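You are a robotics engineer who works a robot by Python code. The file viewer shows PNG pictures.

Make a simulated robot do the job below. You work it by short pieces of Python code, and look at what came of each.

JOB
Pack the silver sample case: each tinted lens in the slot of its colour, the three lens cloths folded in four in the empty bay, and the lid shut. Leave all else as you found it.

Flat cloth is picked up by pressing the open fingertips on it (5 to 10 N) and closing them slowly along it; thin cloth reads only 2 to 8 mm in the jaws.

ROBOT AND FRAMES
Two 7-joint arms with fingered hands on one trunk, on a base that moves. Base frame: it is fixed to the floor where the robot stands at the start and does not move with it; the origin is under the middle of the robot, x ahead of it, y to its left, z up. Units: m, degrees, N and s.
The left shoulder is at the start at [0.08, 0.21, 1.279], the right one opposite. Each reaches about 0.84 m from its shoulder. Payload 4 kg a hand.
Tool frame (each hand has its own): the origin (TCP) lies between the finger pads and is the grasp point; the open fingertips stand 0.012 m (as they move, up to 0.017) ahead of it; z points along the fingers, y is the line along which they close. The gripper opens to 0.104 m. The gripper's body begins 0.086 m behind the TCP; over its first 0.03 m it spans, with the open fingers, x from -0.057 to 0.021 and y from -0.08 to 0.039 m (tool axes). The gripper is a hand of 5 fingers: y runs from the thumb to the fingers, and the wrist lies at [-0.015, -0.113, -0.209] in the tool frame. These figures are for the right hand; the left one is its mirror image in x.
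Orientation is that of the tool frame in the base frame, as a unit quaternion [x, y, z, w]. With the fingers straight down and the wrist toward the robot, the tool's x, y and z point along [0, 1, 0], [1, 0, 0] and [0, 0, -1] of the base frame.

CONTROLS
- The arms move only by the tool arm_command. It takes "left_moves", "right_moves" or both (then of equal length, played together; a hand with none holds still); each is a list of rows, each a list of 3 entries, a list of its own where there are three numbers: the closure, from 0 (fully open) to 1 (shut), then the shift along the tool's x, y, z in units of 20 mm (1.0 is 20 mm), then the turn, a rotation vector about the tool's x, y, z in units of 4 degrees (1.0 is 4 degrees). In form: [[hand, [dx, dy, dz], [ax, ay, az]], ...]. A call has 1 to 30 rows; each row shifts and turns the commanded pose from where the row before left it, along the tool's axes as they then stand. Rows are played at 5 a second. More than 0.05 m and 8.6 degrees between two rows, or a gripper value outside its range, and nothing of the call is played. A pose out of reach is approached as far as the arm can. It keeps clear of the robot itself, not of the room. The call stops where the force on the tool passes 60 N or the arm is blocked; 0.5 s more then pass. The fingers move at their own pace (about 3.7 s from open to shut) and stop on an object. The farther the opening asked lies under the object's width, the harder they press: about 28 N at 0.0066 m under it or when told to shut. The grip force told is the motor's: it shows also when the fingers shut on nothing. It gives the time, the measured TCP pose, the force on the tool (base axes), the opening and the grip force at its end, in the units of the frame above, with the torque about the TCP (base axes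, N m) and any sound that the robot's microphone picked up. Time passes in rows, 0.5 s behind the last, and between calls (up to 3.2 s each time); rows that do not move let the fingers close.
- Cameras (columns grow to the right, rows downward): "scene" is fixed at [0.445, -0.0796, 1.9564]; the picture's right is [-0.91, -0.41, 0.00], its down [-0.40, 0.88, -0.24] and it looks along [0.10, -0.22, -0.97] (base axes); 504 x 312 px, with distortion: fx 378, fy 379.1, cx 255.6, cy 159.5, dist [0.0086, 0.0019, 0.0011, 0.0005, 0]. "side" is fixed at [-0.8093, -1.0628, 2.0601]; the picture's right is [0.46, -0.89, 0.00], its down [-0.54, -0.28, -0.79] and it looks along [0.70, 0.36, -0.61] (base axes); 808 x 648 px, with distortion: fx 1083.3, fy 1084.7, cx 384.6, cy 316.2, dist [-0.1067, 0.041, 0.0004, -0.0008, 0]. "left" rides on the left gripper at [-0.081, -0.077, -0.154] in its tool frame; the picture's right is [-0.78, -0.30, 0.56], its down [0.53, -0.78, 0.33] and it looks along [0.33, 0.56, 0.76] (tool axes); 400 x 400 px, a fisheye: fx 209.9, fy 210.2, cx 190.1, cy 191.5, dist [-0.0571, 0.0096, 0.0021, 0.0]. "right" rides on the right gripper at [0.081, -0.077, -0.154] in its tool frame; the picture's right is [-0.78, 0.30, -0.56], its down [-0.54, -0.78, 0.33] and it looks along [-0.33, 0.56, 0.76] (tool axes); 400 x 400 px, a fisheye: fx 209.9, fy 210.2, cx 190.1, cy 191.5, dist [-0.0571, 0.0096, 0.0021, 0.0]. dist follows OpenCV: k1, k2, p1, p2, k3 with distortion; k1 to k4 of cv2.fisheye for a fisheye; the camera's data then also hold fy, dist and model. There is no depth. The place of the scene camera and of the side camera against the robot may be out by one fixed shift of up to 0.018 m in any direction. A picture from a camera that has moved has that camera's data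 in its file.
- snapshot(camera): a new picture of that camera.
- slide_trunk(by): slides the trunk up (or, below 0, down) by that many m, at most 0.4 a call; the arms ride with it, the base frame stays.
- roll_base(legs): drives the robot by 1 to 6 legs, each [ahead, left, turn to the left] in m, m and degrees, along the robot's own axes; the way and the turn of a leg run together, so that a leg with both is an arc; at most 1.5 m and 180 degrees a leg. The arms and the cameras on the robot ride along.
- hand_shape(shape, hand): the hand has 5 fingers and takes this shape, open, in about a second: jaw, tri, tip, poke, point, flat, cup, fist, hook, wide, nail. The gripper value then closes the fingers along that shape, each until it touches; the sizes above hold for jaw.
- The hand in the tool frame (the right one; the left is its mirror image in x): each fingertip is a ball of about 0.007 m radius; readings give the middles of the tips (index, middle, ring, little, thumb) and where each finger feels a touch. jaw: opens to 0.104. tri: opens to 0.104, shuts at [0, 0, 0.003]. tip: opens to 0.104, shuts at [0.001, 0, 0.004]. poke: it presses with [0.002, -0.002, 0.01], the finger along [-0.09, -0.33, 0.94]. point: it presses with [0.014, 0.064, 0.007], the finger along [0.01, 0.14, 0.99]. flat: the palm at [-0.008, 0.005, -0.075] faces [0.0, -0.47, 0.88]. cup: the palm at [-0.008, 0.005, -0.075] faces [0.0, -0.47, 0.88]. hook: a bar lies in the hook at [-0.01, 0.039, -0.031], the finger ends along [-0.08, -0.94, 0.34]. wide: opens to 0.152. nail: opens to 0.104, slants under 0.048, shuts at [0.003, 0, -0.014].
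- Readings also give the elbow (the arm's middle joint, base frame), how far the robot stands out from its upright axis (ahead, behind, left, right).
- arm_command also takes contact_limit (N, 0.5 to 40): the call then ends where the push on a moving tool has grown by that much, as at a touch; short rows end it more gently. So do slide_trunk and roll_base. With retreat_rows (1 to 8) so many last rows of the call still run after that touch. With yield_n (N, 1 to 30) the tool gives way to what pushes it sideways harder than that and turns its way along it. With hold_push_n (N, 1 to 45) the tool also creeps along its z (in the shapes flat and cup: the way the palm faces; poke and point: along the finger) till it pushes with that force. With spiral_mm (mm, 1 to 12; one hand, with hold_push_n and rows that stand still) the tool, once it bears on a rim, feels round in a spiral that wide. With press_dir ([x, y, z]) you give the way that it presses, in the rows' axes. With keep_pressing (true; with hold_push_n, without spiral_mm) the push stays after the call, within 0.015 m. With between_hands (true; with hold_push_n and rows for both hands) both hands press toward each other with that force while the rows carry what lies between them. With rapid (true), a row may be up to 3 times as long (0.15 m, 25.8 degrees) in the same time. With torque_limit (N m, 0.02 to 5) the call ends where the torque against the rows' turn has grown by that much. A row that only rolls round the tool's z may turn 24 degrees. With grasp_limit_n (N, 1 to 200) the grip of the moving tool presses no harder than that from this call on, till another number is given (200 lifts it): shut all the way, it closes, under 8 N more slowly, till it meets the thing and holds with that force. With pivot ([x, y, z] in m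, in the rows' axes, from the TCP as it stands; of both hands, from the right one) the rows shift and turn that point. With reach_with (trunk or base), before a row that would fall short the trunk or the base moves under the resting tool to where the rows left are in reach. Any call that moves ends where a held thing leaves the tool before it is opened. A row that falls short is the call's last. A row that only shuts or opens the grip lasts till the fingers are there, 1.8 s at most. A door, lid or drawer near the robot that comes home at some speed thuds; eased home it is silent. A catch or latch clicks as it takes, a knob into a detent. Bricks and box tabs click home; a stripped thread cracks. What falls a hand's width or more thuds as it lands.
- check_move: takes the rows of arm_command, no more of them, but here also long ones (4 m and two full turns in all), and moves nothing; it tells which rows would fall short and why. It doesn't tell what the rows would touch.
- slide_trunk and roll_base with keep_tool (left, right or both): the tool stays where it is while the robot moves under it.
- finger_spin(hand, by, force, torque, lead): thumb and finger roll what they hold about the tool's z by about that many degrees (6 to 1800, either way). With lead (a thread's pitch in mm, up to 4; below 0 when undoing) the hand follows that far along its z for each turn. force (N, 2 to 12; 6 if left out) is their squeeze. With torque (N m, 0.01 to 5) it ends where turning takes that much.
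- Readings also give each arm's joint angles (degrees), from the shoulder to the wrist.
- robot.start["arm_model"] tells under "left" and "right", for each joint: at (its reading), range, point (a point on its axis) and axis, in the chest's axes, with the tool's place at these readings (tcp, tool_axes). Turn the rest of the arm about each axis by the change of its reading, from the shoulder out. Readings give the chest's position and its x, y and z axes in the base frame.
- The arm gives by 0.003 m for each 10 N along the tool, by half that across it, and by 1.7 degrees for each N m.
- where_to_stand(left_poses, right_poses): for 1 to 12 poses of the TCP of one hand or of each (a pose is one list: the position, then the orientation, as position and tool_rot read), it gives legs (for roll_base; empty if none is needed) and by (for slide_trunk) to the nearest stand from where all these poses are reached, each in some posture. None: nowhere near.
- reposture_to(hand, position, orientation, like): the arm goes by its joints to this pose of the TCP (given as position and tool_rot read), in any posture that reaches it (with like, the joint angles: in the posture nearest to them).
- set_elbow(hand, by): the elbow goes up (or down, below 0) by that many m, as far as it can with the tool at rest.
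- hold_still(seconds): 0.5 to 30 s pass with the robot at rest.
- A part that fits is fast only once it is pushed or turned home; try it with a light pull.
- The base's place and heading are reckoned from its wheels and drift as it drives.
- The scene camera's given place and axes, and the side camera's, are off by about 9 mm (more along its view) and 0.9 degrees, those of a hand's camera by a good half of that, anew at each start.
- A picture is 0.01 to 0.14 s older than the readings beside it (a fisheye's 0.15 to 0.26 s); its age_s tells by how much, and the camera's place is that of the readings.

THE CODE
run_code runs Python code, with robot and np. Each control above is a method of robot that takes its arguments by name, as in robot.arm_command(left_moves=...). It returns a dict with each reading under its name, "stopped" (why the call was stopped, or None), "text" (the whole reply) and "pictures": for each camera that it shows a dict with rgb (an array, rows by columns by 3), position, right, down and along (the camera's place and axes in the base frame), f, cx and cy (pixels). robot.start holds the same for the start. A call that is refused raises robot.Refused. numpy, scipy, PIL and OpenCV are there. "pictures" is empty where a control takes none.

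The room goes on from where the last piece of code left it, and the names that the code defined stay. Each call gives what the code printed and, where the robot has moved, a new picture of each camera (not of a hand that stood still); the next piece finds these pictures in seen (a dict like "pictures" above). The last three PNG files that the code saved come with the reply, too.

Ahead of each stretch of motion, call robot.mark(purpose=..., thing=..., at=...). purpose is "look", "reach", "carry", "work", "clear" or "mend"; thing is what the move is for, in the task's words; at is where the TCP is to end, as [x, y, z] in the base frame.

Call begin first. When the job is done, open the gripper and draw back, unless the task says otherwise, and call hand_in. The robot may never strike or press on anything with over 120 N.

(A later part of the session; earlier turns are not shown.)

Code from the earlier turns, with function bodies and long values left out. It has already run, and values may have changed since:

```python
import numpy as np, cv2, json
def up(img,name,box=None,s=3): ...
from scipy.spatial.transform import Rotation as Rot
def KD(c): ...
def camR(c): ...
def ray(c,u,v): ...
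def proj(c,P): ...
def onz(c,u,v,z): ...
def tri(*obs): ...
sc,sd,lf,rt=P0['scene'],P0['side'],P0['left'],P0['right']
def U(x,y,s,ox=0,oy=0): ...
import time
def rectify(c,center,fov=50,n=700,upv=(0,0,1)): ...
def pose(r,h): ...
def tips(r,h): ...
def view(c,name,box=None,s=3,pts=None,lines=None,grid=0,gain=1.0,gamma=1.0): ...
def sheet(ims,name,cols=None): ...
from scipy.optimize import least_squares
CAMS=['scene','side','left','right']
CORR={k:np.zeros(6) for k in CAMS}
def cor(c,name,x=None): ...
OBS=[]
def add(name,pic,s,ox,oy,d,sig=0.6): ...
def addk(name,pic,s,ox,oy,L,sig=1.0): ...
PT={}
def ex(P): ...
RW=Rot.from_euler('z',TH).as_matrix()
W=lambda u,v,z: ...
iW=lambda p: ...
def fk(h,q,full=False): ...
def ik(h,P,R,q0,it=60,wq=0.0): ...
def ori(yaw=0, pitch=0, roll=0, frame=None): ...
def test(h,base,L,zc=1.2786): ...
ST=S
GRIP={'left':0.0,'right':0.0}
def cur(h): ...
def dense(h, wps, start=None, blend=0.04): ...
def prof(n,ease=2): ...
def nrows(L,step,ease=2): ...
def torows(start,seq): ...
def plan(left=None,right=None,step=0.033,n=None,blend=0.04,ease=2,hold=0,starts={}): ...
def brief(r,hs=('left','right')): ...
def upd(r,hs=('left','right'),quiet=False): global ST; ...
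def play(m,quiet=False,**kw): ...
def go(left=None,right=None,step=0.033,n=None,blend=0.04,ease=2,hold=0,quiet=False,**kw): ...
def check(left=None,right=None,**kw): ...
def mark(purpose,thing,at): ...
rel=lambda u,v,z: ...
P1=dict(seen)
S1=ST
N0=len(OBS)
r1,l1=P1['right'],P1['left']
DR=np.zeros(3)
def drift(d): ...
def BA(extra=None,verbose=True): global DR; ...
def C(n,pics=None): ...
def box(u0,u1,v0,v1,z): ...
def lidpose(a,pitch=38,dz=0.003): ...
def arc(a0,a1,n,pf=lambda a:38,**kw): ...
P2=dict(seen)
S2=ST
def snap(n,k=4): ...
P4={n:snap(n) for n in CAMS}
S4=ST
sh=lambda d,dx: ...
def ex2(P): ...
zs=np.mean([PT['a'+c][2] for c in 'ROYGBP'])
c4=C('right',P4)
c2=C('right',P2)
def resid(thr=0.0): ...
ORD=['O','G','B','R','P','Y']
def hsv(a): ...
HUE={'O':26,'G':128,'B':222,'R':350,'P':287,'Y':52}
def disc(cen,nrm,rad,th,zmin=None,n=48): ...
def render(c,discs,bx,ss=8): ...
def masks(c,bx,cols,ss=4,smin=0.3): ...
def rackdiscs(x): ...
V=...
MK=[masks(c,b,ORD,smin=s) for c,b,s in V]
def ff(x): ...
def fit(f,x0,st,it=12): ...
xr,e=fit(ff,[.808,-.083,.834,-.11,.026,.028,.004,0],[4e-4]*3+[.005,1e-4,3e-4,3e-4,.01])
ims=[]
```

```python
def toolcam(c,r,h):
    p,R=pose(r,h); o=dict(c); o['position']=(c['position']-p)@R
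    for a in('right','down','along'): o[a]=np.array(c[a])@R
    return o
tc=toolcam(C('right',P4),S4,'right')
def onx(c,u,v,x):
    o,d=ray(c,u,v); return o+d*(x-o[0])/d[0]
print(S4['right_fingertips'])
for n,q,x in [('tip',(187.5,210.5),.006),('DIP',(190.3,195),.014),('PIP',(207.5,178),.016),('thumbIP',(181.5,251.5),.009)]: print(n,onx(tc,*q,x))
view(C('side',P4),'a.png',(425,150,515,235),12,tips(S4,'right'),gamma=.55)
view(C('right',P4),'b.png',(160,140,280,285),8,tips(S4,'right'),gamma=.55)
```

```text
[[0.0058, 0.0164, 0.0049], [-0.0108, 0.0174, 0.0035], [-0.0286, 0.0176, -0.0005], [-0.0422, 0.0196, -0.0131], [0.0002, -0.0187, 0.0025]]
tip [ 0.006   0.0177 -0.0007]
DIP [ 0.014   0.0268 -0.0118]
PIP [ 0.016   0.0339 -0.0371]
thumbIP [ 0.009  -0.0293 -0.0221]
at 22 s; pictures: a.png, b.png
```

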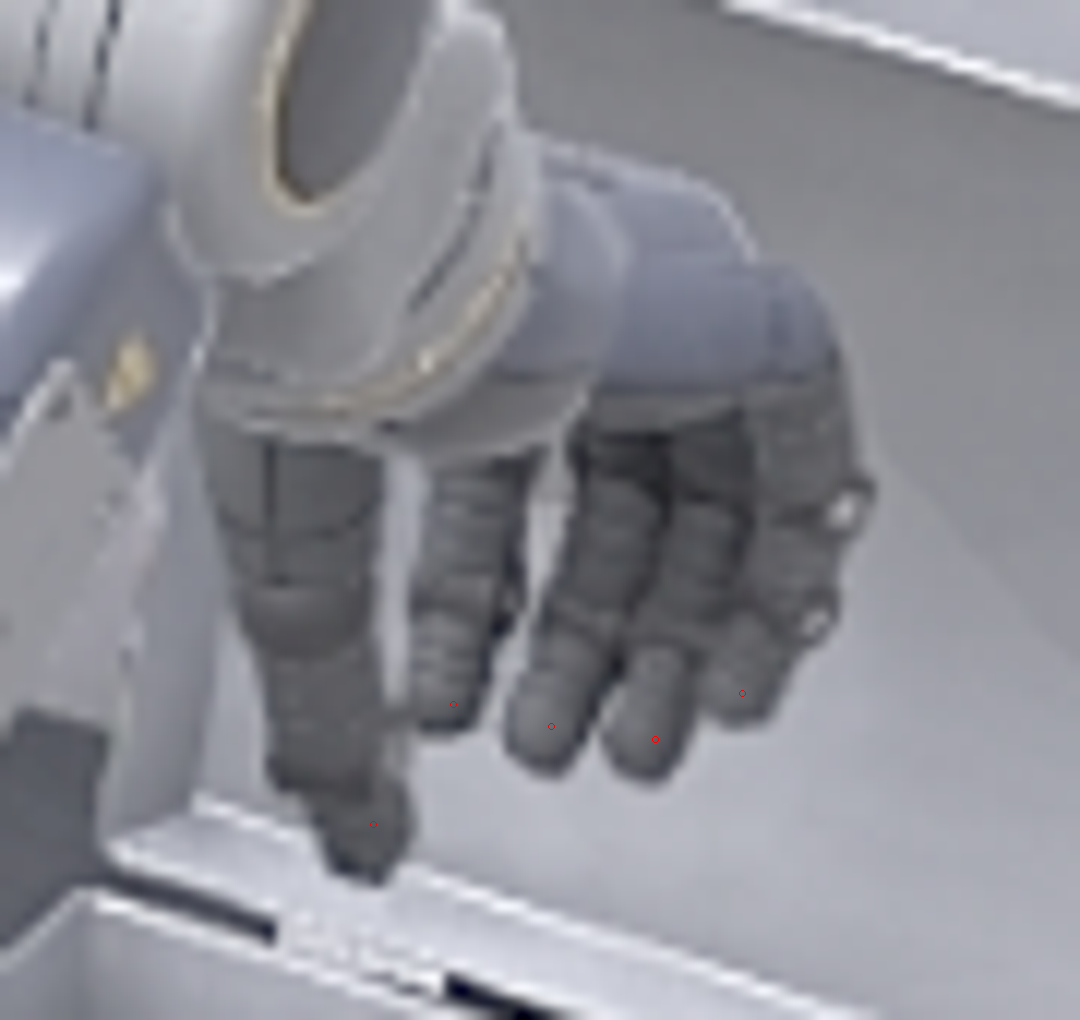

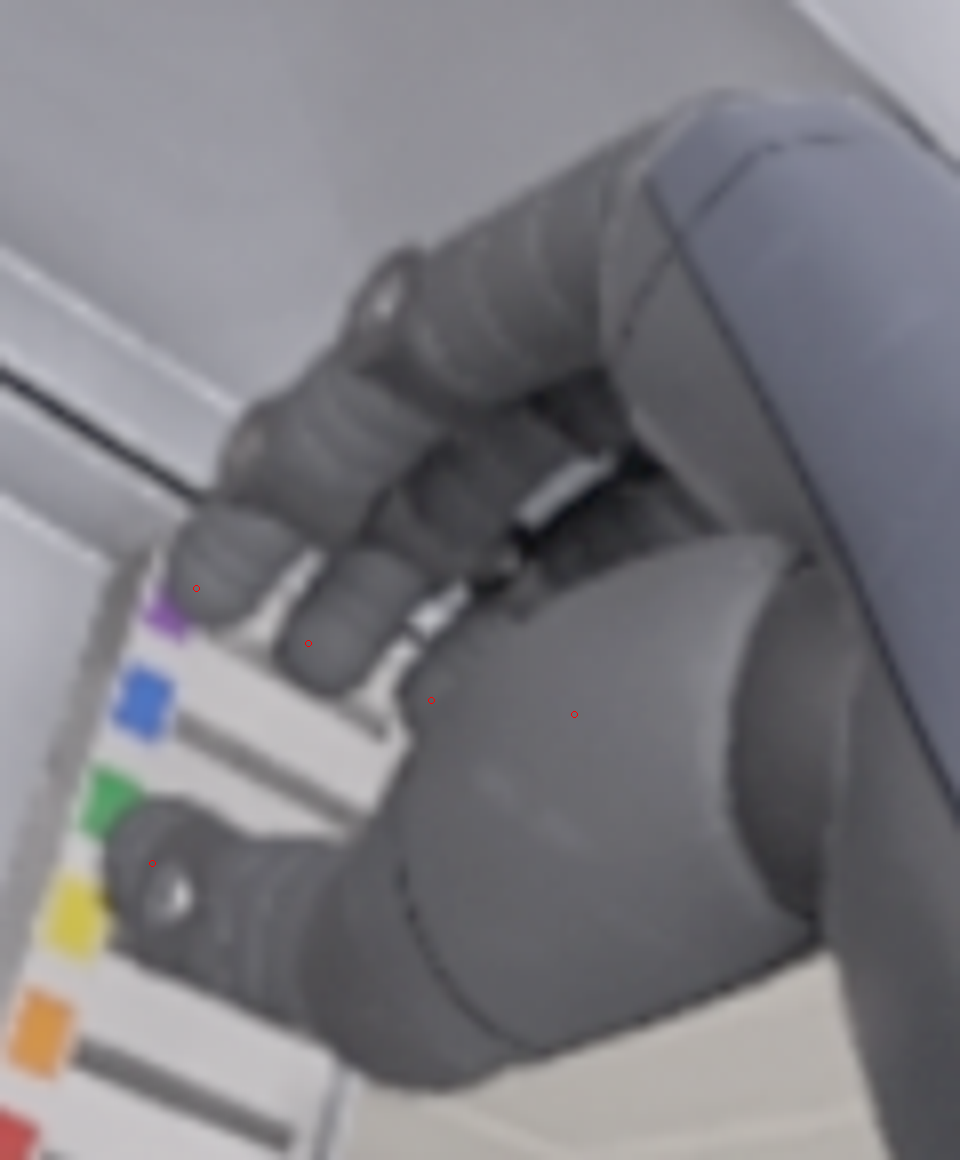

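```python
RY=-6.7; eR=RW@np.array([np.cos(np.radians(RY)),np.sin(np.radians(RY)),0]); Z=np.array([0,0,1.])
LC={k:W(.8099,-.0784,.8385)+eR*0.0268*i for i,k in enumerate(ORD)}
def lensgrip(k,roll=0,pitch=0,depth=0.0235):
    R=ori(RY,pitch,roll); return LC[k]-R[:,2]*depth+R[:,0]*0.003,R
p,R=lensgrip('O')
mark('reach','orange lens',p)
r=go(right=[(W(.79,-.15,.94),R,0.86),(p+Z*0.024-eR*0.002,R,0.875)],hold=1)
print(r['right_fingertips'])
P5={n:snap(n) for n in CAMS}; S5=ST
def rings(cs,n=eR,rad=.0275): return [np.vstack([disc(c,n,rad,0)[:48],disc(c,n,rad,0)[:1]]) for c in cs]
sheet([view(C('right',P5),None,(120,150,250,290),7,tips(S5,'right'),rings([LC[k] for k in ORD]),gamma=.7),view(C('left',P5),None,(170,40,270,150),9,tips(S5,'right'),rings([LC[k] for k in ORD]),gamma=.7)],'a.png')
```

```text
R uvz [ 0.8071 -0.074   0.886 ] F [-0.4 -0.7  0.8] w 0.0126 gf 0.1 q [ 12  34 -63  85  -1 -81  58] el [ 0.52 -0.31  1.02] 
 t 25.0 stopped: None {"right joints allow a turn about the tool's z of": [120.0, -160.0]}
[[0.0061, 0.0139, 0.0045], [-0.0109, 0.0141, 0.0043], [-0.0281, 0.0145, 0.0001], [-0.0422, 0.016, -0.0126], [-0.0003, -0.0136, 0.003]]
at 25 s; pictures: scene, right, side, a.png
```

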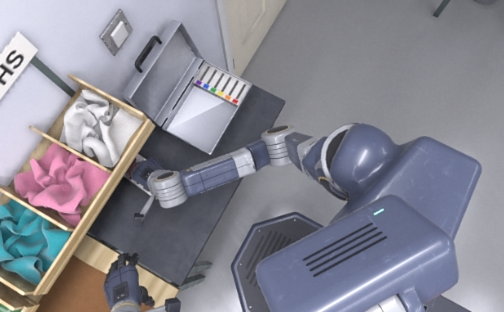

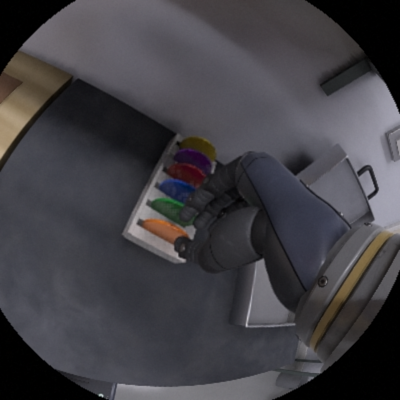

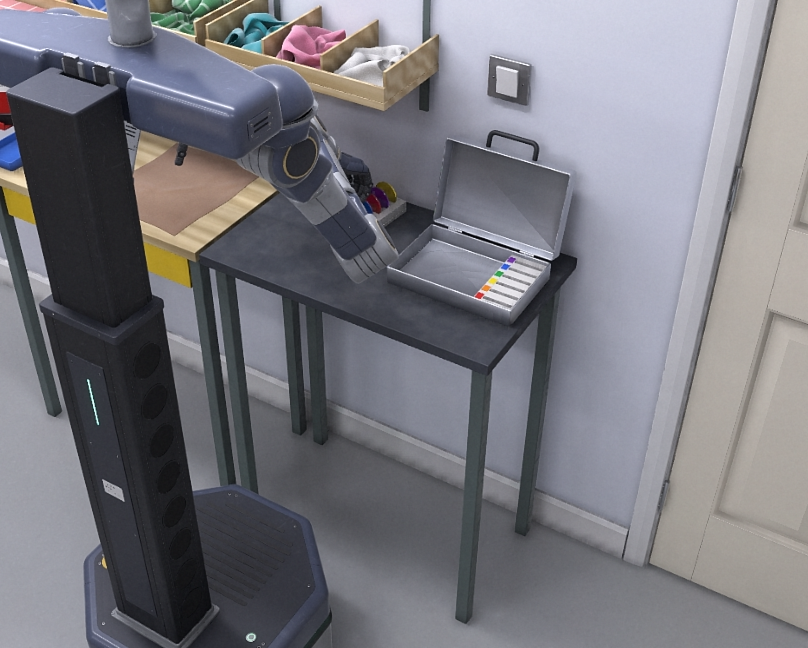

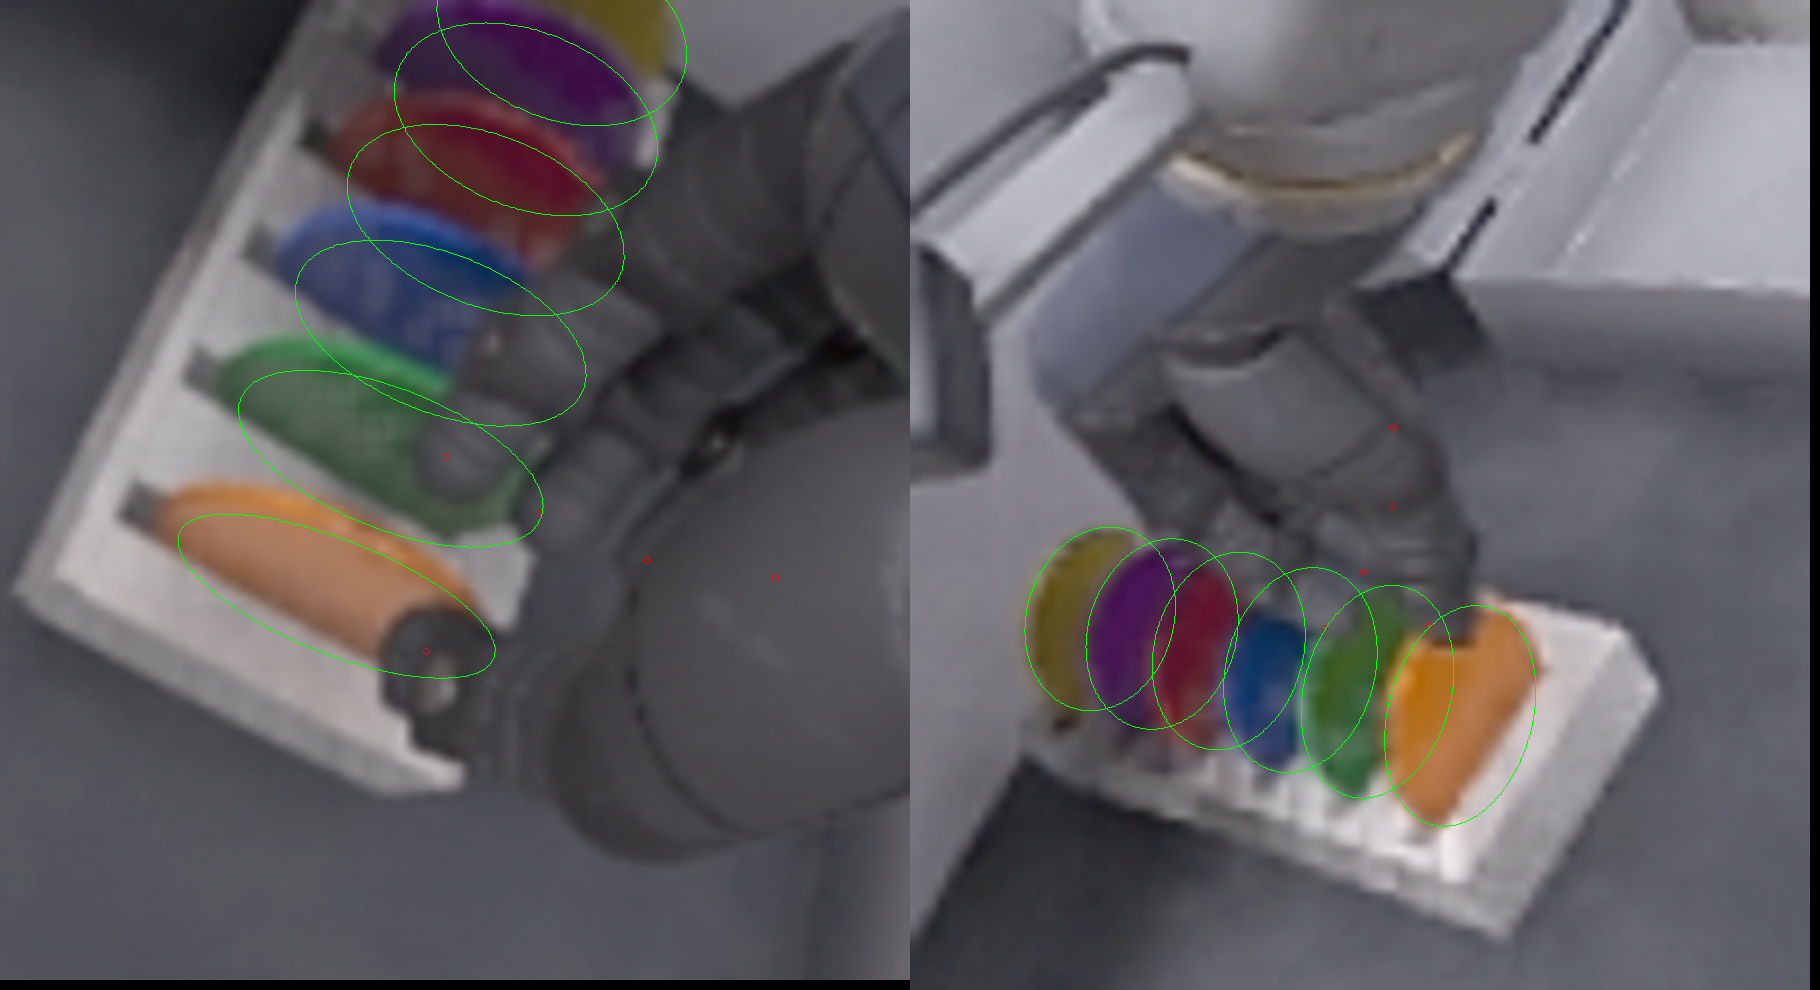

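```python
allp=np.array(list(PT.values()))
view(C('right',P5),'a.png',(0,40,220,290),6,allp,gamma=.6)
view(C('right',P5),'b.png',(210,40,400,340),5,allp,gamma=.6)
view(C('scene',P5),'c.png',(155,55,260,160),12,allp,gamma=1)
```

```text
at 25 s; pictures: a.png, b.png, c.png
```

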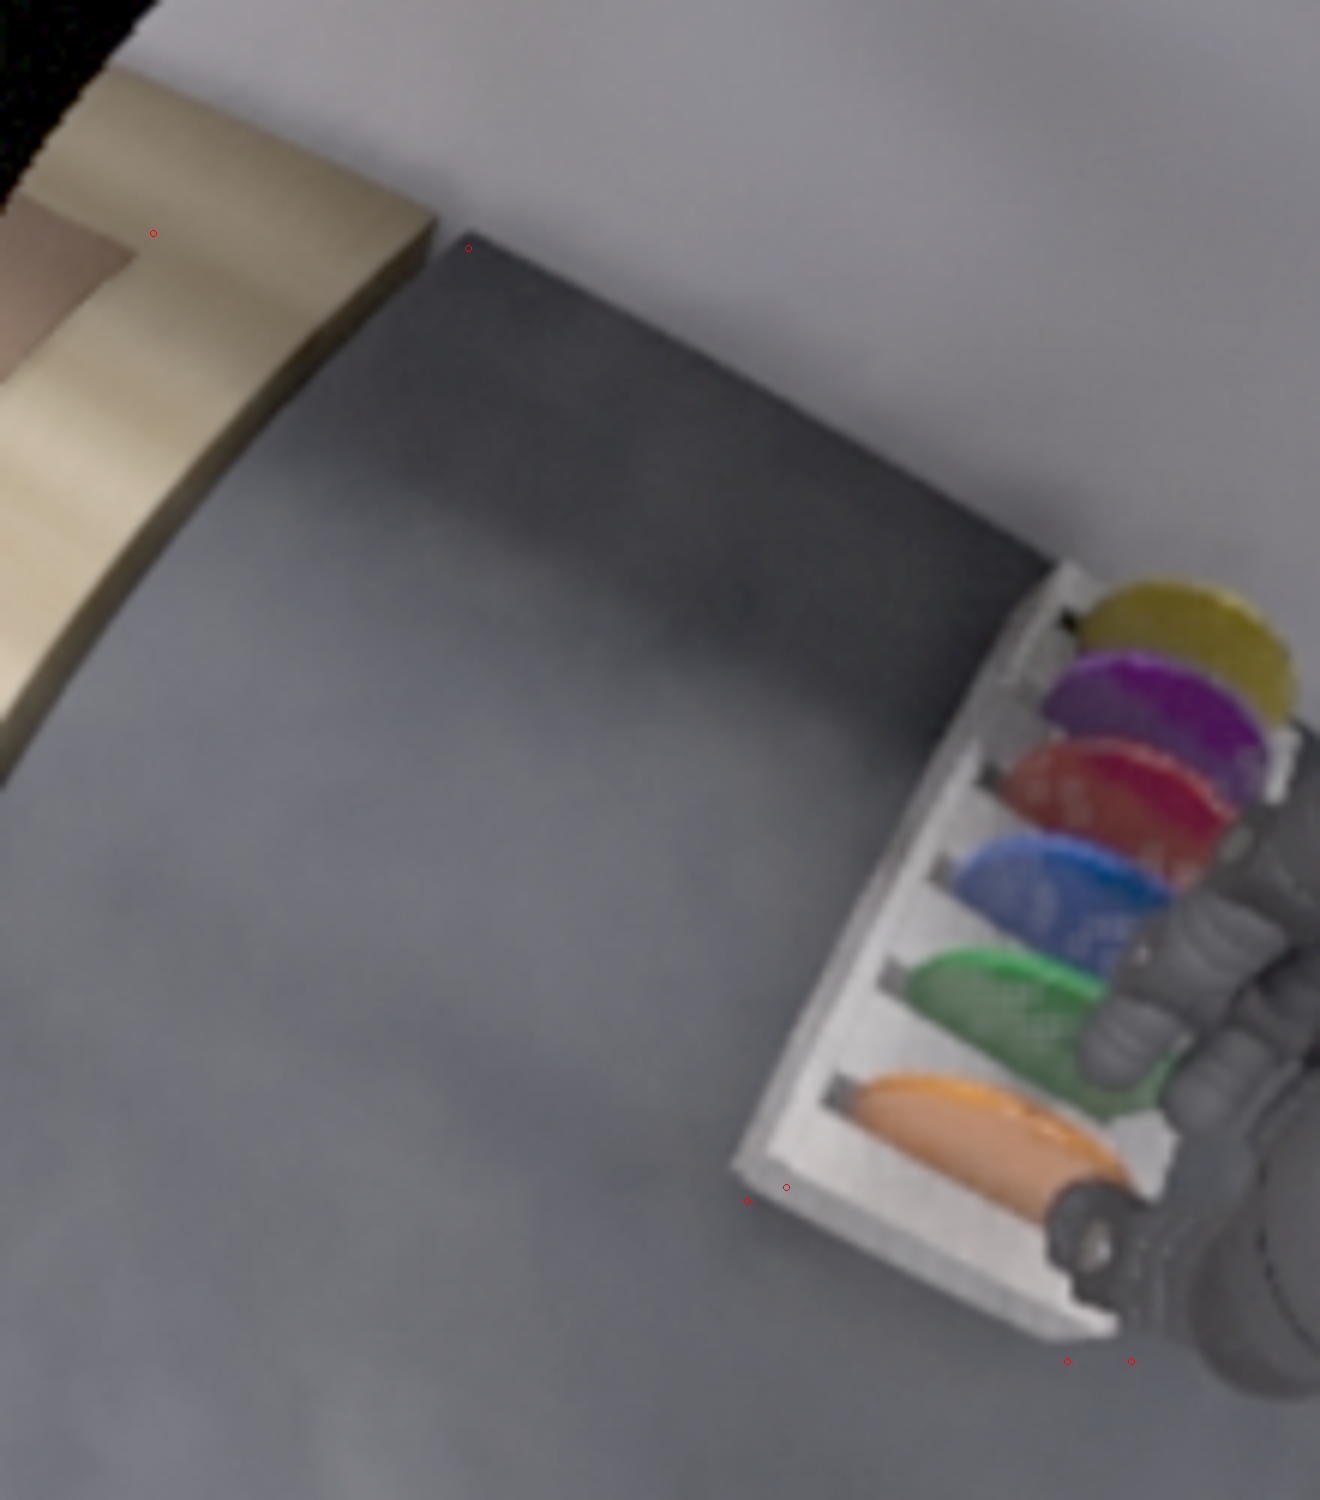

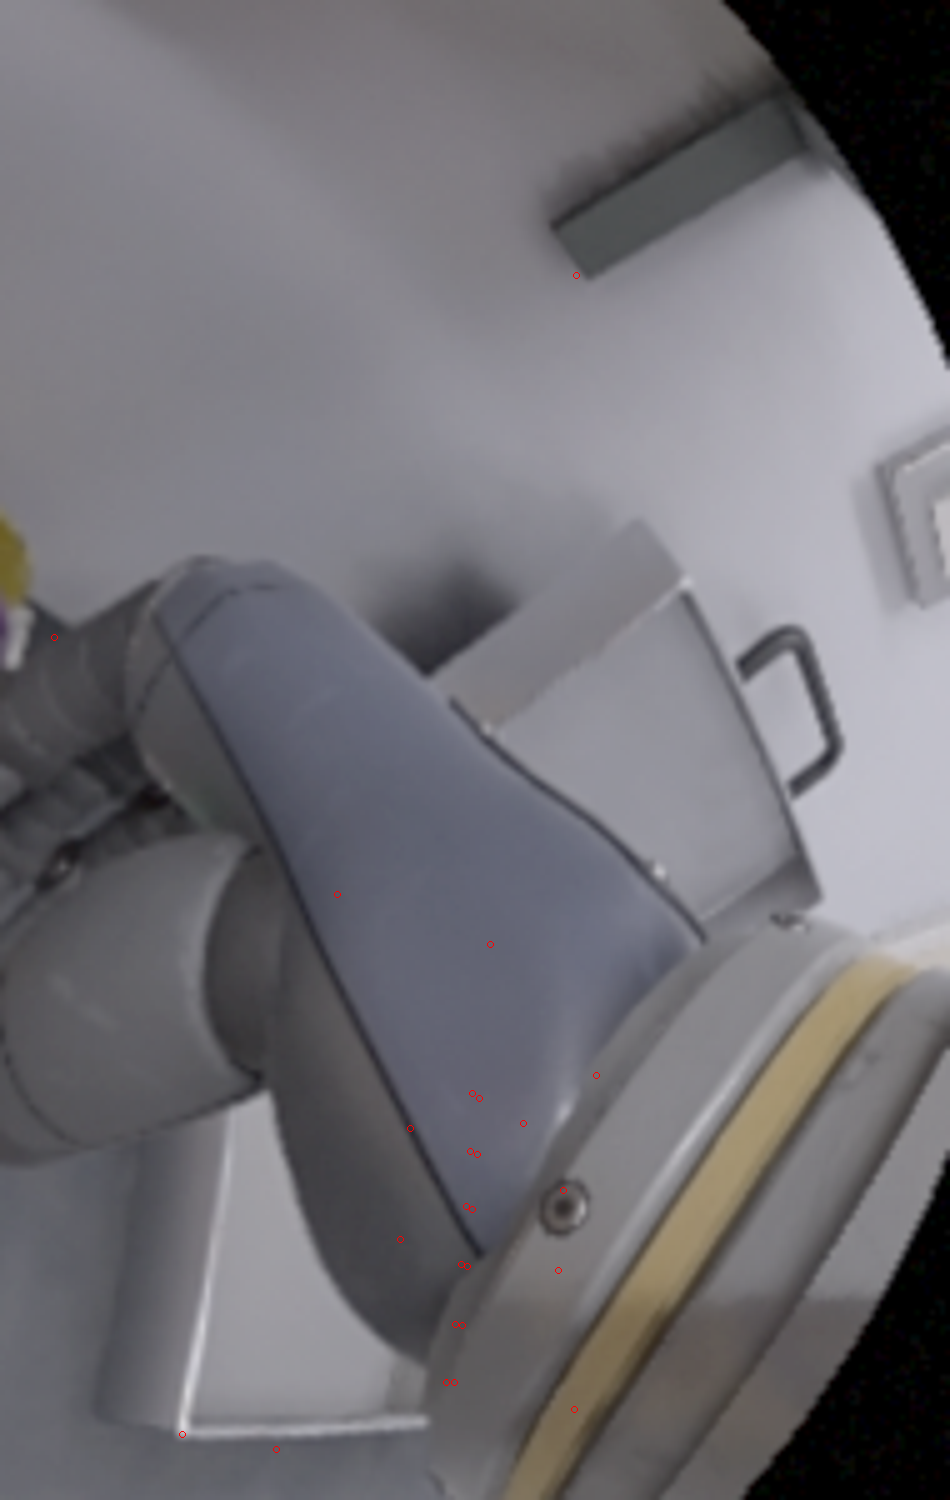

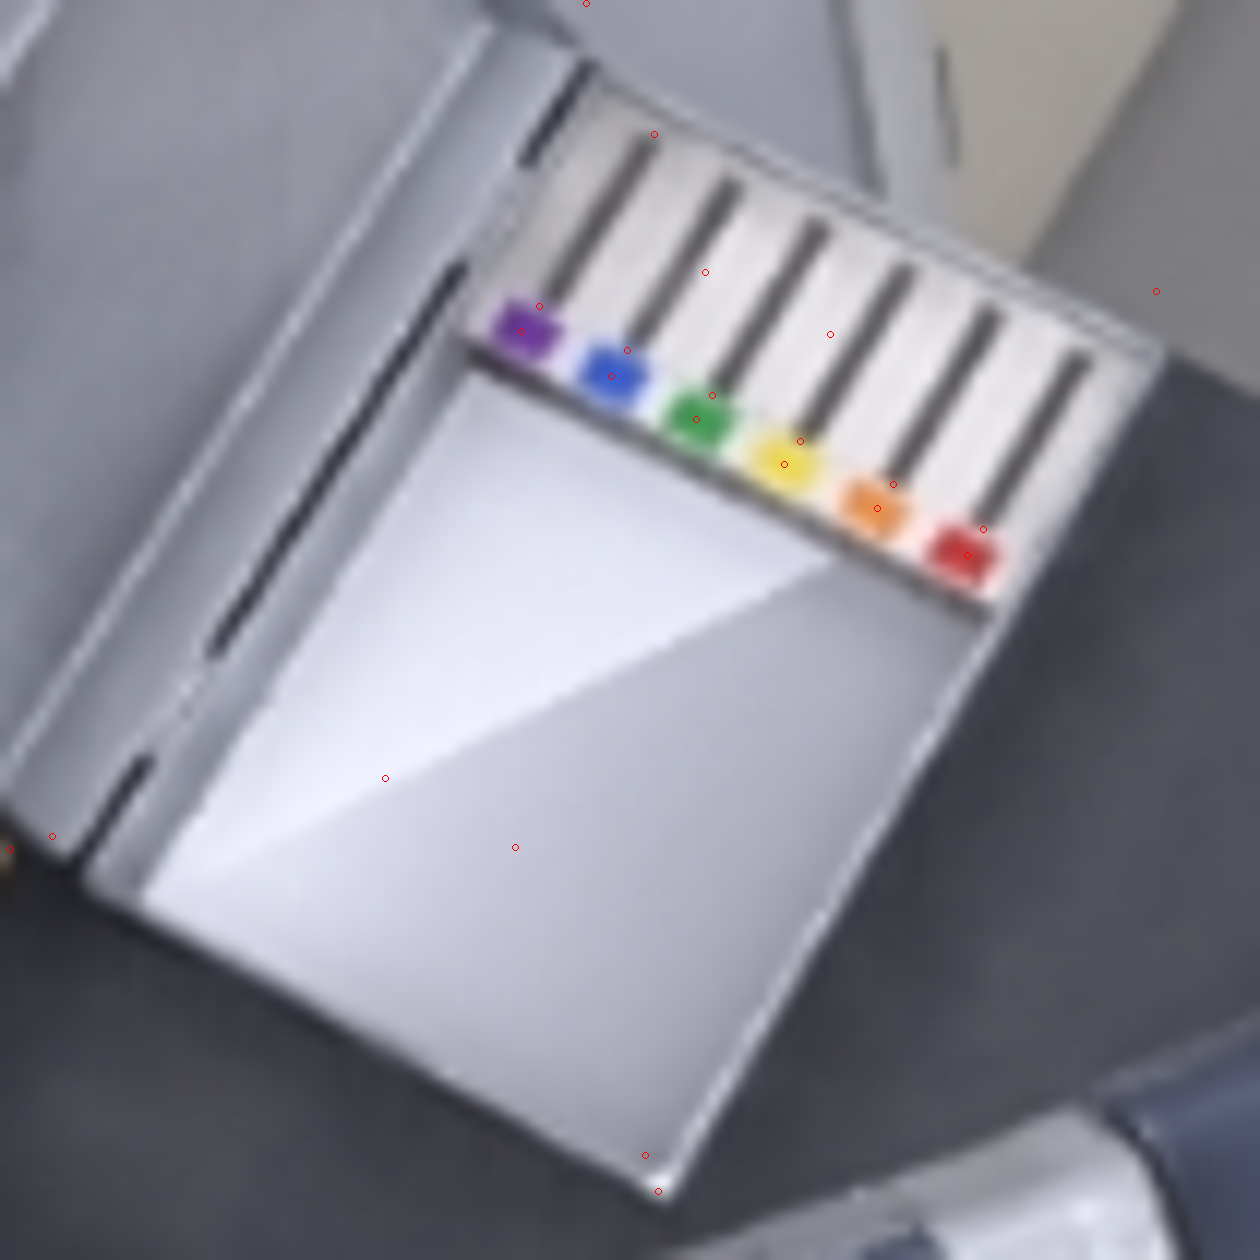

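```python
add('right',P5['right'],6,0,40,dict(tBL=(470,230),bBR=(140,253),rFLb=(730,1165),rFLt=(768,1152),rFRb=(1052,1341),rFRt=(1119,1332)),0.5)
add('right',P5['right'],5,210,40,dict(brk=(571,253),cFLs=(180,1436)),0.7)
add('scene',P5['scene'],12,155,55,dict(kP=(526,331),kB=(614,376),kG=(700,420),kY=(787,465),kO=(874,510),kR=(962,556),bP=(651,136)),0.3)
NU={}
def BA(extra=None,verbose=True,sn=(.0007,.0025)):
    global DR
    keys=sorted({o[2] for o in OBS if isinstance(o[2],str)})
    for k in keys:
        if k not in PT: PT[k]=tri(*[(cor(o[1],o[0]),*o[3]) for o in OBS if isinstance(o[2],str) and o[2]==k])[0]
    grp={}
    for j,o in enumerate(OBS): grp.setdefault((o[0],id(o[1]),j<N0),[]).append(o)
    hg=[g for g in grp if g[0] in('left','right')]; nk=24+3*len(keys)
    x0=np.concatenate([CORR[k] for k in CAMS]+[PT[k] for k in keys]+[NU.get(g[1],np.zeros(6)) for g in hg]+[DR])
    pre={g:(np.array([o[3] for o in L]),np.array([o[4] for o in L])[:,None]) for g,L in grp.items()}
    def f(x):
        P={k:x[24+3*i:27+3*i] for i,k in enumerate(keys)}; r=[]; Rd,td=drift(x[-3:])
        for g,L in grp.items():
            n,_,e0=g; i=CAMS.index(n); c0=cor(L[0][1],n,x[6*i:6*i+6]); c=c0
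            if i>=2:
                j=hg.index(g); nu=x[nk+6*j:nk+6*j+6]; c=cor(c0,n,nu); r.append(nu/np.repeat(sn,3))
                if e0:
                    for cc in (c,c0):
                        cc['position']=Rd@cc['position']+td
                        for a in ('right','down','along'): cc[a]=Rd@cc[a]
            isk=np.array([not isinstance(o[2],str) for o in L])
            X=np.array([P[o[2]] if isinstance(o[2],str) else (Rd@o[2]+td if e0 else o[2]) for o in L])
            q=proj(c,X)
            if i>=2 and isk.any(): q[isk]=proj(c0,X[isk])
            r.append(((q-pre[g][0])/pre[g][1]).ravel())
        for i,n in enumerate(CAMS):
            sg=np.array([.011]*3+[.012]*3) if i<2 else np.array([.003]*3+[.007]*3)
            r.append(x[6*i:6*i+6]/sg)
        r.append(x[-3:]/np.array([.003,.003,.004]))
        if extra: r.append(np.array(extra(P)))
        return np.concatenate(r)
    s=least_squares(f,x0,loss='soft_l1',f_scale=2,x_scale=0.01,max_nfev=25)
    for i,n in enumerate(CAMS): CORR[n]=s.x[6*i:6*i+6]
    for i,k in enumerate(keys): PT[k]=s.x[24+3*i:27+3*i]
    for j,g in enumerate(hg): NU[g[1]]=s.x[nk+6*j:nk+6*j+6]
    DR=s.x[-3:]
    if verbose:
        print('rms',np.sqrt(np.mean(s.fun**2)),'drift',DR)
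        for n in CAMS: print(n,CORR[n][:3]*1000,np.degrees(CORR[n][3:]))
        for g in hg: print(' nu',g[0],np.round(NU[g[1]][:3]*1000,1),np.round(np.degrees(NU[g[1]][3:]),2))
t0=time.time();BA(ex2);print(time.time()-t0)
resid(1.0)
for k in sorted(PT): print(k,iW(PT[k]))
```

```text
rms 0.48435022596959215 drift [-0.0002 -0.0001 -0.001 ]
scene [-0.5932  8.1007 -7.8368] [ 0.3985 -0.0215  0.2584]
side [ -3.6239   6.7905 -15.0884] [-0.6986  0.1526  0.0973]
left [3.6247 0.6612 0.9732] [-0.0827  0.2715 -0.4582]
right [ 3.003   0.9023 -1.4716] [-0.1689  0.1036  0.0465]
 nu left [ 0.  -0.2 -0.1] [ 0.05  0.03 -0.06]
 nu right [ 0.   0.2 -0.2] [ 0.02 -0.01  0.06]
 nu right [-0.5  0.1  0.5] [-0.1  -0.04 -0.02]
 nu left [-0.1  0.5  0.2] [-0.11 -0.05 -0.01]
 nu right [-0.3  0.4 -0.6] [-0.2  -0.08  0.04]
 nu right [ 0.2 -1.   0. ] [0.27 0.1  0.08]
 nu right [1.2 0.9 0. ] [-0.07  0.09 -0.18]
3.032961130142212
left [('tip', [0.9, -0.8]), ('tip', [0.7, -1.2])]
right [('cBL', [1.2, -0.7]), ('tip', [-0.6, -1.5]), ('tip', [0.0, -1.7])]
side [('tip', [-0.6, 0.8]), ('tip', [0.4, -1.6])]
scene []
right [('brk', [-1.0, 0.7]), ('rBRt', [0.9, 1.9])]
left [('rFLb', [-0.5, 1.3]), ('rFRb', [-0.2, 1.1]), ('rFLt', [-0.3, 1.3]), ('rFRt', [-0.3, 1.1])]
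side []
right [('kP', [-0.6, 1.0]), ('kB', [-0.7, 1.1]), ('kG', [-0.7, 1.1]), ('kY', [-0.8, 1.0]), ('aP', [-0.4, 1.1]), ('aB', [-0.5, 1.1]), ('aG', [-0.6, 1.2]), ('aY', [-0.7, 1.2]), ('bP', [-0.8, 0.8])]
right [('kB', [0.6, -1.6]), ('kO', [0.3, -1.6]), ('kR', [0.4, -1.7]), ('aB', [0.5, -1.7]), ('aO', [0.2, -1.4]), ('aR', [0.3, -1.5]), ('bP', [0.7, -1.3]), ('rFRt', [0.7, -2.2]), ('rFRb', [0.5, -1.1]), ('rBRt', [0.2, -1.7])]
right [('rFLb', [1.5, 1.5]), ('rFLt', [1.6, 1.3]), ('rFRb', [1.8, 0.7]), ('rFRt', [1.5, 1.3]), ('cFLs', [1.7, -0.7])]
scene []
aB [ 0.8468 -0.4377  0.8305]
aG [ 0.8195 -0.4373  0.8305]
aO [ 0.7649 -0.4375  0.8306]
aP [ 0.8739 -0.4377  0.8305]
aR [ 0.7373 -0.4376  0.8307]
aY [ 0.7919 -0.4373  0.8305]
bBR [0.9326 0.2199 0.7952]
bFR [0.6287 0.2286 0.7964]
bP [ 0.8732 -0.4961  0.8307]
brk [ 0.9966 -0.1548  1.0291]
cBL [ 0.8935 -0.2376  0.8718]
cBR [ 0.893  -0.5044  0.8719]
cFL [ 0.7184 -0.2373  0.8723]
cFLs [ 0.7182 -0.2371  0.8377]
cFR [ 0.719  -0.5033  0.8723]
d2F [0.8026 0.0965 1.1992]
kB [ 0.8467 -0.4291  0.8307]
kG [ 0.8196 -0.4292  0.8308]
kO [ 0.7652 -0.4292  0.8308]
kP [ 0.8742 -0.429   0.8308]
kR [ 0.7377 -0.429   0.8308]
kY [ 0.7923 -0.4294  0.8308]
lBL [ 0.8264 -0.291   0.873 ]
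lBR [ 0.8256 -0.4516  0.8727]
lFL [ 0.7879 -0.2911  0.8727]
lFR [ 0.7879 -0.4516  0.8731]
rBRt [ 0.9606 -0.137   0.8254]
rFLb [ 0.8005 -0.0391  0.7975]
rFLt [ 0.7998 -0.0398  0.8223]
rFRb [ 0.7912 -0.1201  0.798 ]
rFRt [ 0.7912 -0.12    0.8245]
s1 [ 0.9944 -0.3078  1.1433]
s2 [ 0.993  -0.3704  1.144 ]
shFRb [ 0.7948 -0.1842  1.1251]
shLF [0.8026 0.2341 1.1994]
shRB [ 0.9994 -0.1802  1.1987]
shRF [ 0.8011 -0.1804  1.2005]
tBL [0.9918 0.1392 0.7978]
tBR [ 0.9925 -0.5218  0.7976]
tFL [0.6018 0.1406 0.7975]
tFR [ 0.6003 -0.5206  0.798 ]
wFR [0.6027 0.1517 0.7959]
at 25 s; pictures: none, as the robot has not moved
```

```python
def CN(c,n): return cor(cor(c,n),n,NU.get(id(c),np.zeros(6)))
V=[(CN(P4['right'],'right'),(0,80,80,155),.27),(CN(P1['left'],'left'),(175,92,245,138),.35),(CN(P1['right'],'right'),(12,105,80,145),.35),(cor(sd,'side'),(328,175,402,235),.35),(CN(P5['right'],'right'),(135,130,181,240),.3)]
MK=[masks(c,b,ORD,smin=s) for c,b,s in V]
def rackdiscs(x):
    u,v,z,yaw,sp,rad,th,lean=x; e=RW@np.array([np.cos(yaw),np.sin(yaw),0])
    return [disc(W(u,v,z)+e*sp*i,e*np.cos(lean)+np.array([0,0,-np.sin(lean)]),rad,th,.824) for i in range(6)]
xr,e=fit(ff,[.815,-.078,.835,-.115,.027,.0275,.006,0],[4e-4]*3+[.005,1e-4,3e-4,3e-4,.01]); print(xr,e,np.degrees(xr[[3,7]]))
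V0,MK0=V,MK
V=[(C('right',P5),(135,130,181,240),.3)];MK=MK[-1:]
x2,e=fit(lambda y:ff(np.r_[y[:2],xr[2:]]),xr[:2],[4e-4]*2); print('in this posture',x2,e)
xx=np.r_[x2,xr[2:]]
view(C('right',P5),'a.png',(120,130,230,270),9,tips(S5,'right'),[d[:len(d)] for d in [disc(W(*xx[:3])+eR*xx[4]*i,eR*np.cos(xx[7])-Z*np.sin(xx[7]),xx[5],0)[:48] for i in range(6)]],gamma=.7)
```

```text
[ 0.8131 -0.0786  0.8357 -0.1015  0.0271  0.0278  0.0058 -0.0486] 727.9915771484375 [-5.8148 -2.7849]
in this posture [ 0.813  -0.0763] 232.41201782226562
at 25 s; pictures: a.png
```

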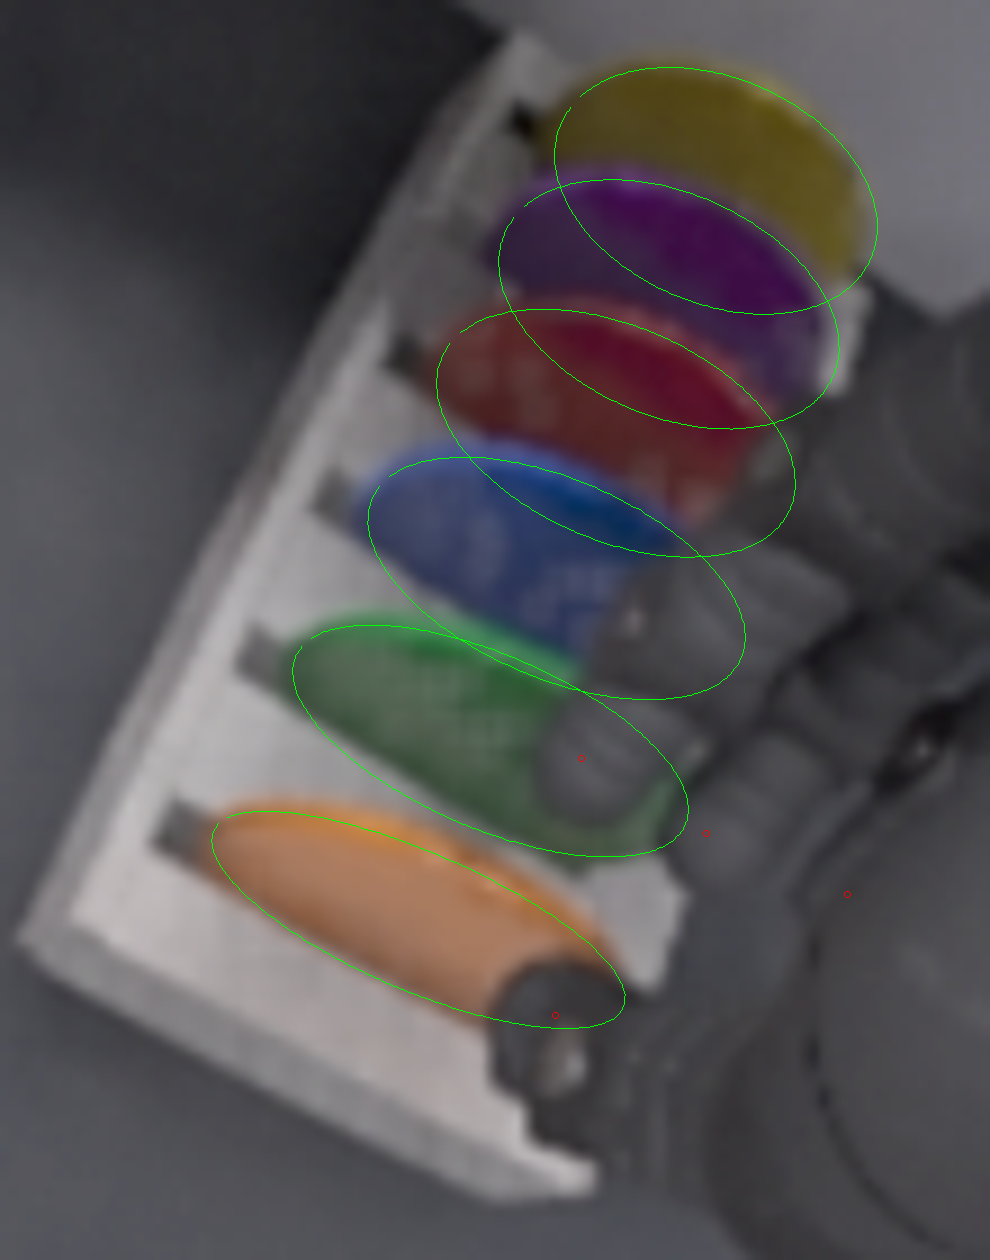

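```python
RY=-6.2; eR=RW@np.array([np.cos(np.radians(RY)),np.sin(np.radians(RY)),0])
LC={k:W(.8122,-.0765,.8355)+eR*0.0271*i for i,k in enumerate(ORD)}
p,R=lensgrip('O')
r=go(right=[(p+Z*0.014-eR*0.001,R),(p-eR*0.0005,R)],step=0.008,ease=1,contact_limit=7)
if not r['stopped']:
    r=play({'right_moves':[[1.0,[0,0,0],[0,0,0]]]*3},grasp_limit_n=12)
    print(r['right_fingertips'])
P6={n:snap(n) for n in ['right','left']}; S6=ST
view(C('right',P6),'a.png',(110,120,230,270),8,tips(S6,'right'),gamma=.7)
```

```text
R uvz [ 0.8133 -0.0742  0.8658] F [-0.9 -2.2  2.6] w 0.0116 gf 0.3 q [ 12  33 -63  82  -3 -76  59] el [ 0.51 -0.31  1.02] {'right_touch': [None, [-0.0088, 0.028, 0.0019], None, None, None]}
 t 27.0 stopped: stopped in row 5 (right hand): the force on the tool changed by as much as was asked; the commanded pose now lies on the row's line, as far along as the tool got {"right joints allow a turn about the tool's z of": [110.0, -150.0], 'stopped in row 5 (right hand)': "the force on the tool changed by as much as was asked; the commanded pose now lies on the row's line, as far along as the tool got"}
at 27 s; pictures: scene, right, side, a.png
```

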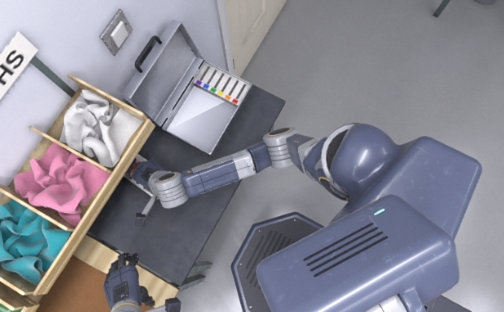

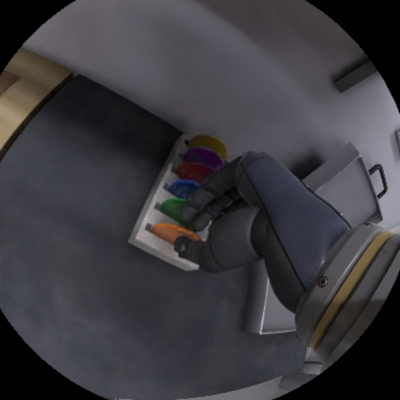

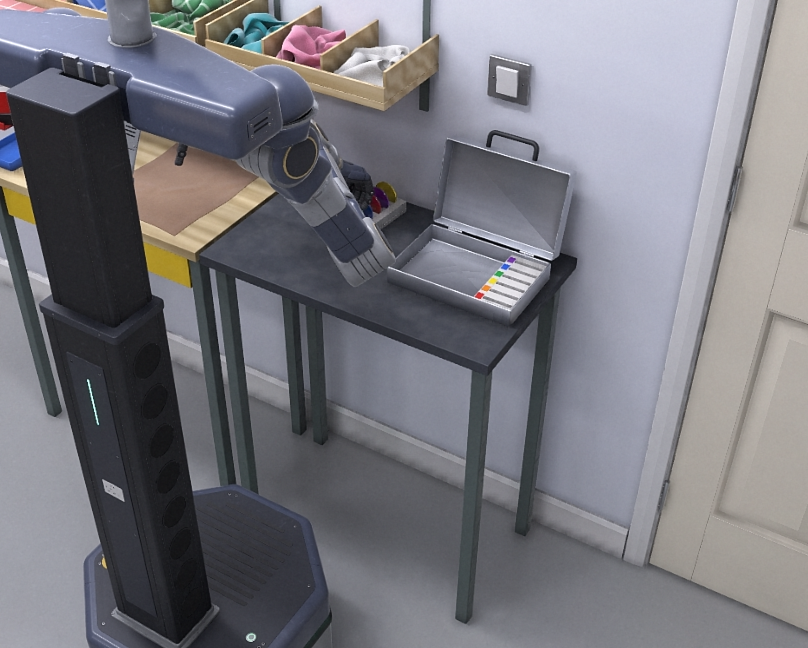

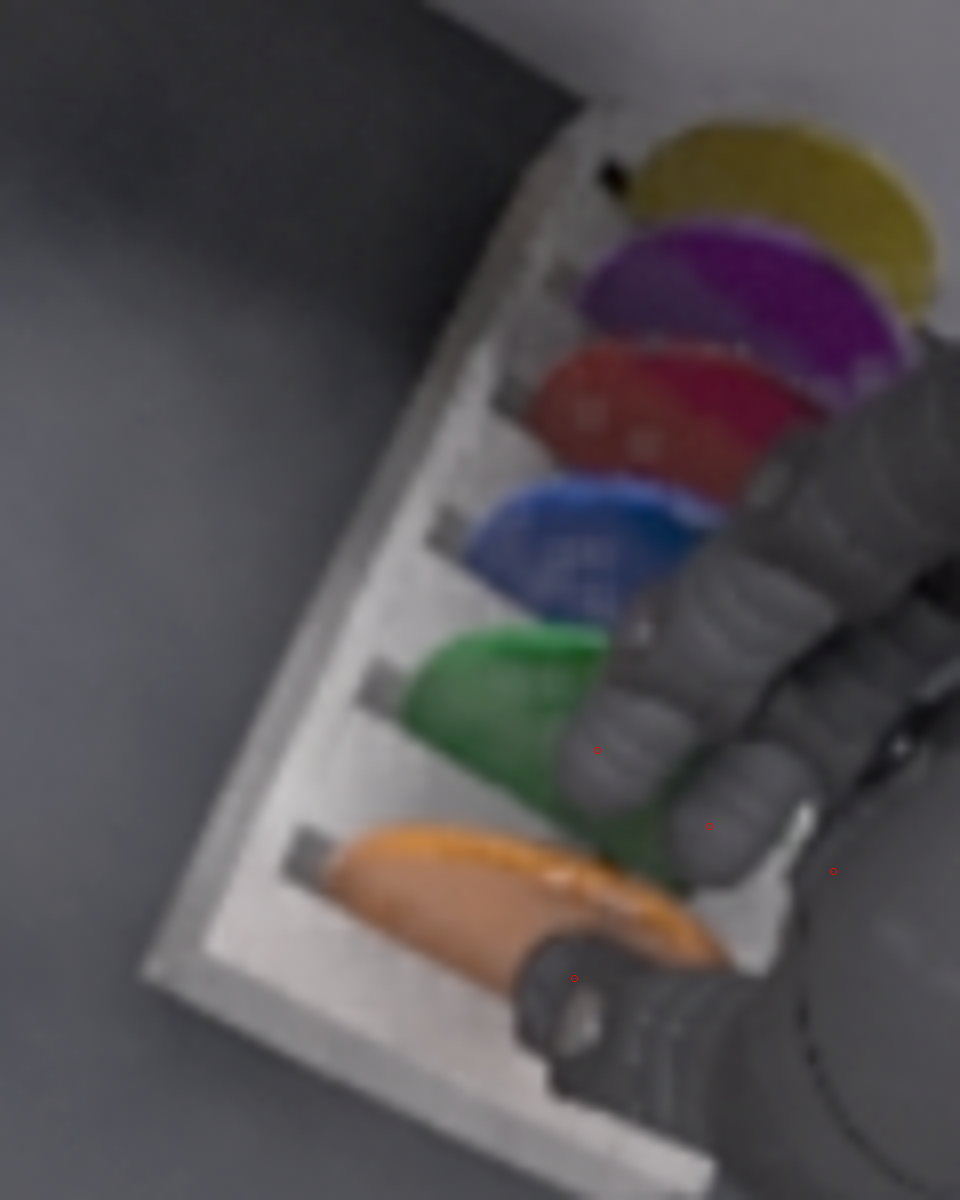

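```python
V=[(C('right',P6),(140,130,178,245),.3)];MK=[masks(c,b,ORD,smin=s) for c,b,s in V]
x3,e=fit(lambda y:ff(np.r_[y[:2],xr[2:]]),x2,[4e-4]*2); print(x3,e)
V=[(C('right',P6),(140,130,178,245),.3),(C('right',P5),(135,130,181,240),.3)];MK=[masks(c,b,ORD,smin=s) for c,b,s in V]
x4,e=fit(lambda y:ff(np.r_[y[:3],xr[3:]]),np.r_[x2,xr[2]],[4e-4]*3); print(x4,e)
p,R=cur('right'); print('lens centre in tool',(W(*x3,xr[2])-p)@R, Rot.from_matrix(ori(RY).T@R).as_rotvec(degrees=True)); print(ST['right_fingertips'])
```

```text
[ 0.8112 -0.0807] 29.97264862060547
[ 0.812  -0.0783  0.838 ] 415.1598815917969
lens centre in tool [-0.0068 -0.0018  0.03  ] [-0.7184  0.1488  0.143 ]
[[0.0061, 0.0139, 0.0045], [-0.0116, 0.0132, 0.0046], [-0.0281, 0.0145, 0.0001], [-0.0422, 0.016, -0.0126], [-0.0003, -0.0136, 0.003]]
at 27 s; pictures: none, as the robot has not moved
```

```python
g=GRIP['right']
r=play({'right_moves':[[g,[-0.05,-0.15,0.05],[0,0,0]],[g,[-0.05,0,0.13],[0,0,0]],[1.0,[0,0,0.0],[0,0,0]],[1.0,[0,0.03,0],[0,0,0]],[1.0,[0,0,0],[0,0,0]]]},grasp_limit_n=12)
print(r['right_fingertips'])
P7={n:snap(n) for n in ['right']}; S7=ST
view(C('right',P7),'a.png',(110,120,230,270),8,tips(S7,'right'),gamma=.7)
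```

```text
R uvz [ 0.809  -0.0756  0.8615] F [ 2.4 -1.1  0.6] w 0.0 gf 12.5 q [ 13  32 -63  82  -3 -76  58] el [ 0.51 -0.31  1.02] {'right_touch': [[0.0055, 0.0016, 0.0053], [-0.0122, 0.002, 0.0049], [-0.0253, 0.002, 0.0073], None, [0.0, -0.0017, 0.0019]]}
 t 29.2 stopped: None {"right joints allow a turn about the tool's z of": [110.0, -150.0]}
[[0.0066, 0.0055, 0.0043], [-0.0109, 0.0072, 0.0038], [-0.0282, 0.0034, 0.0012], [-0.0426, 0.0034, -0.0124], [0.0, -0.0067, 0.0031]]
at 29 s; pictures: scene, right, side, a.png
```

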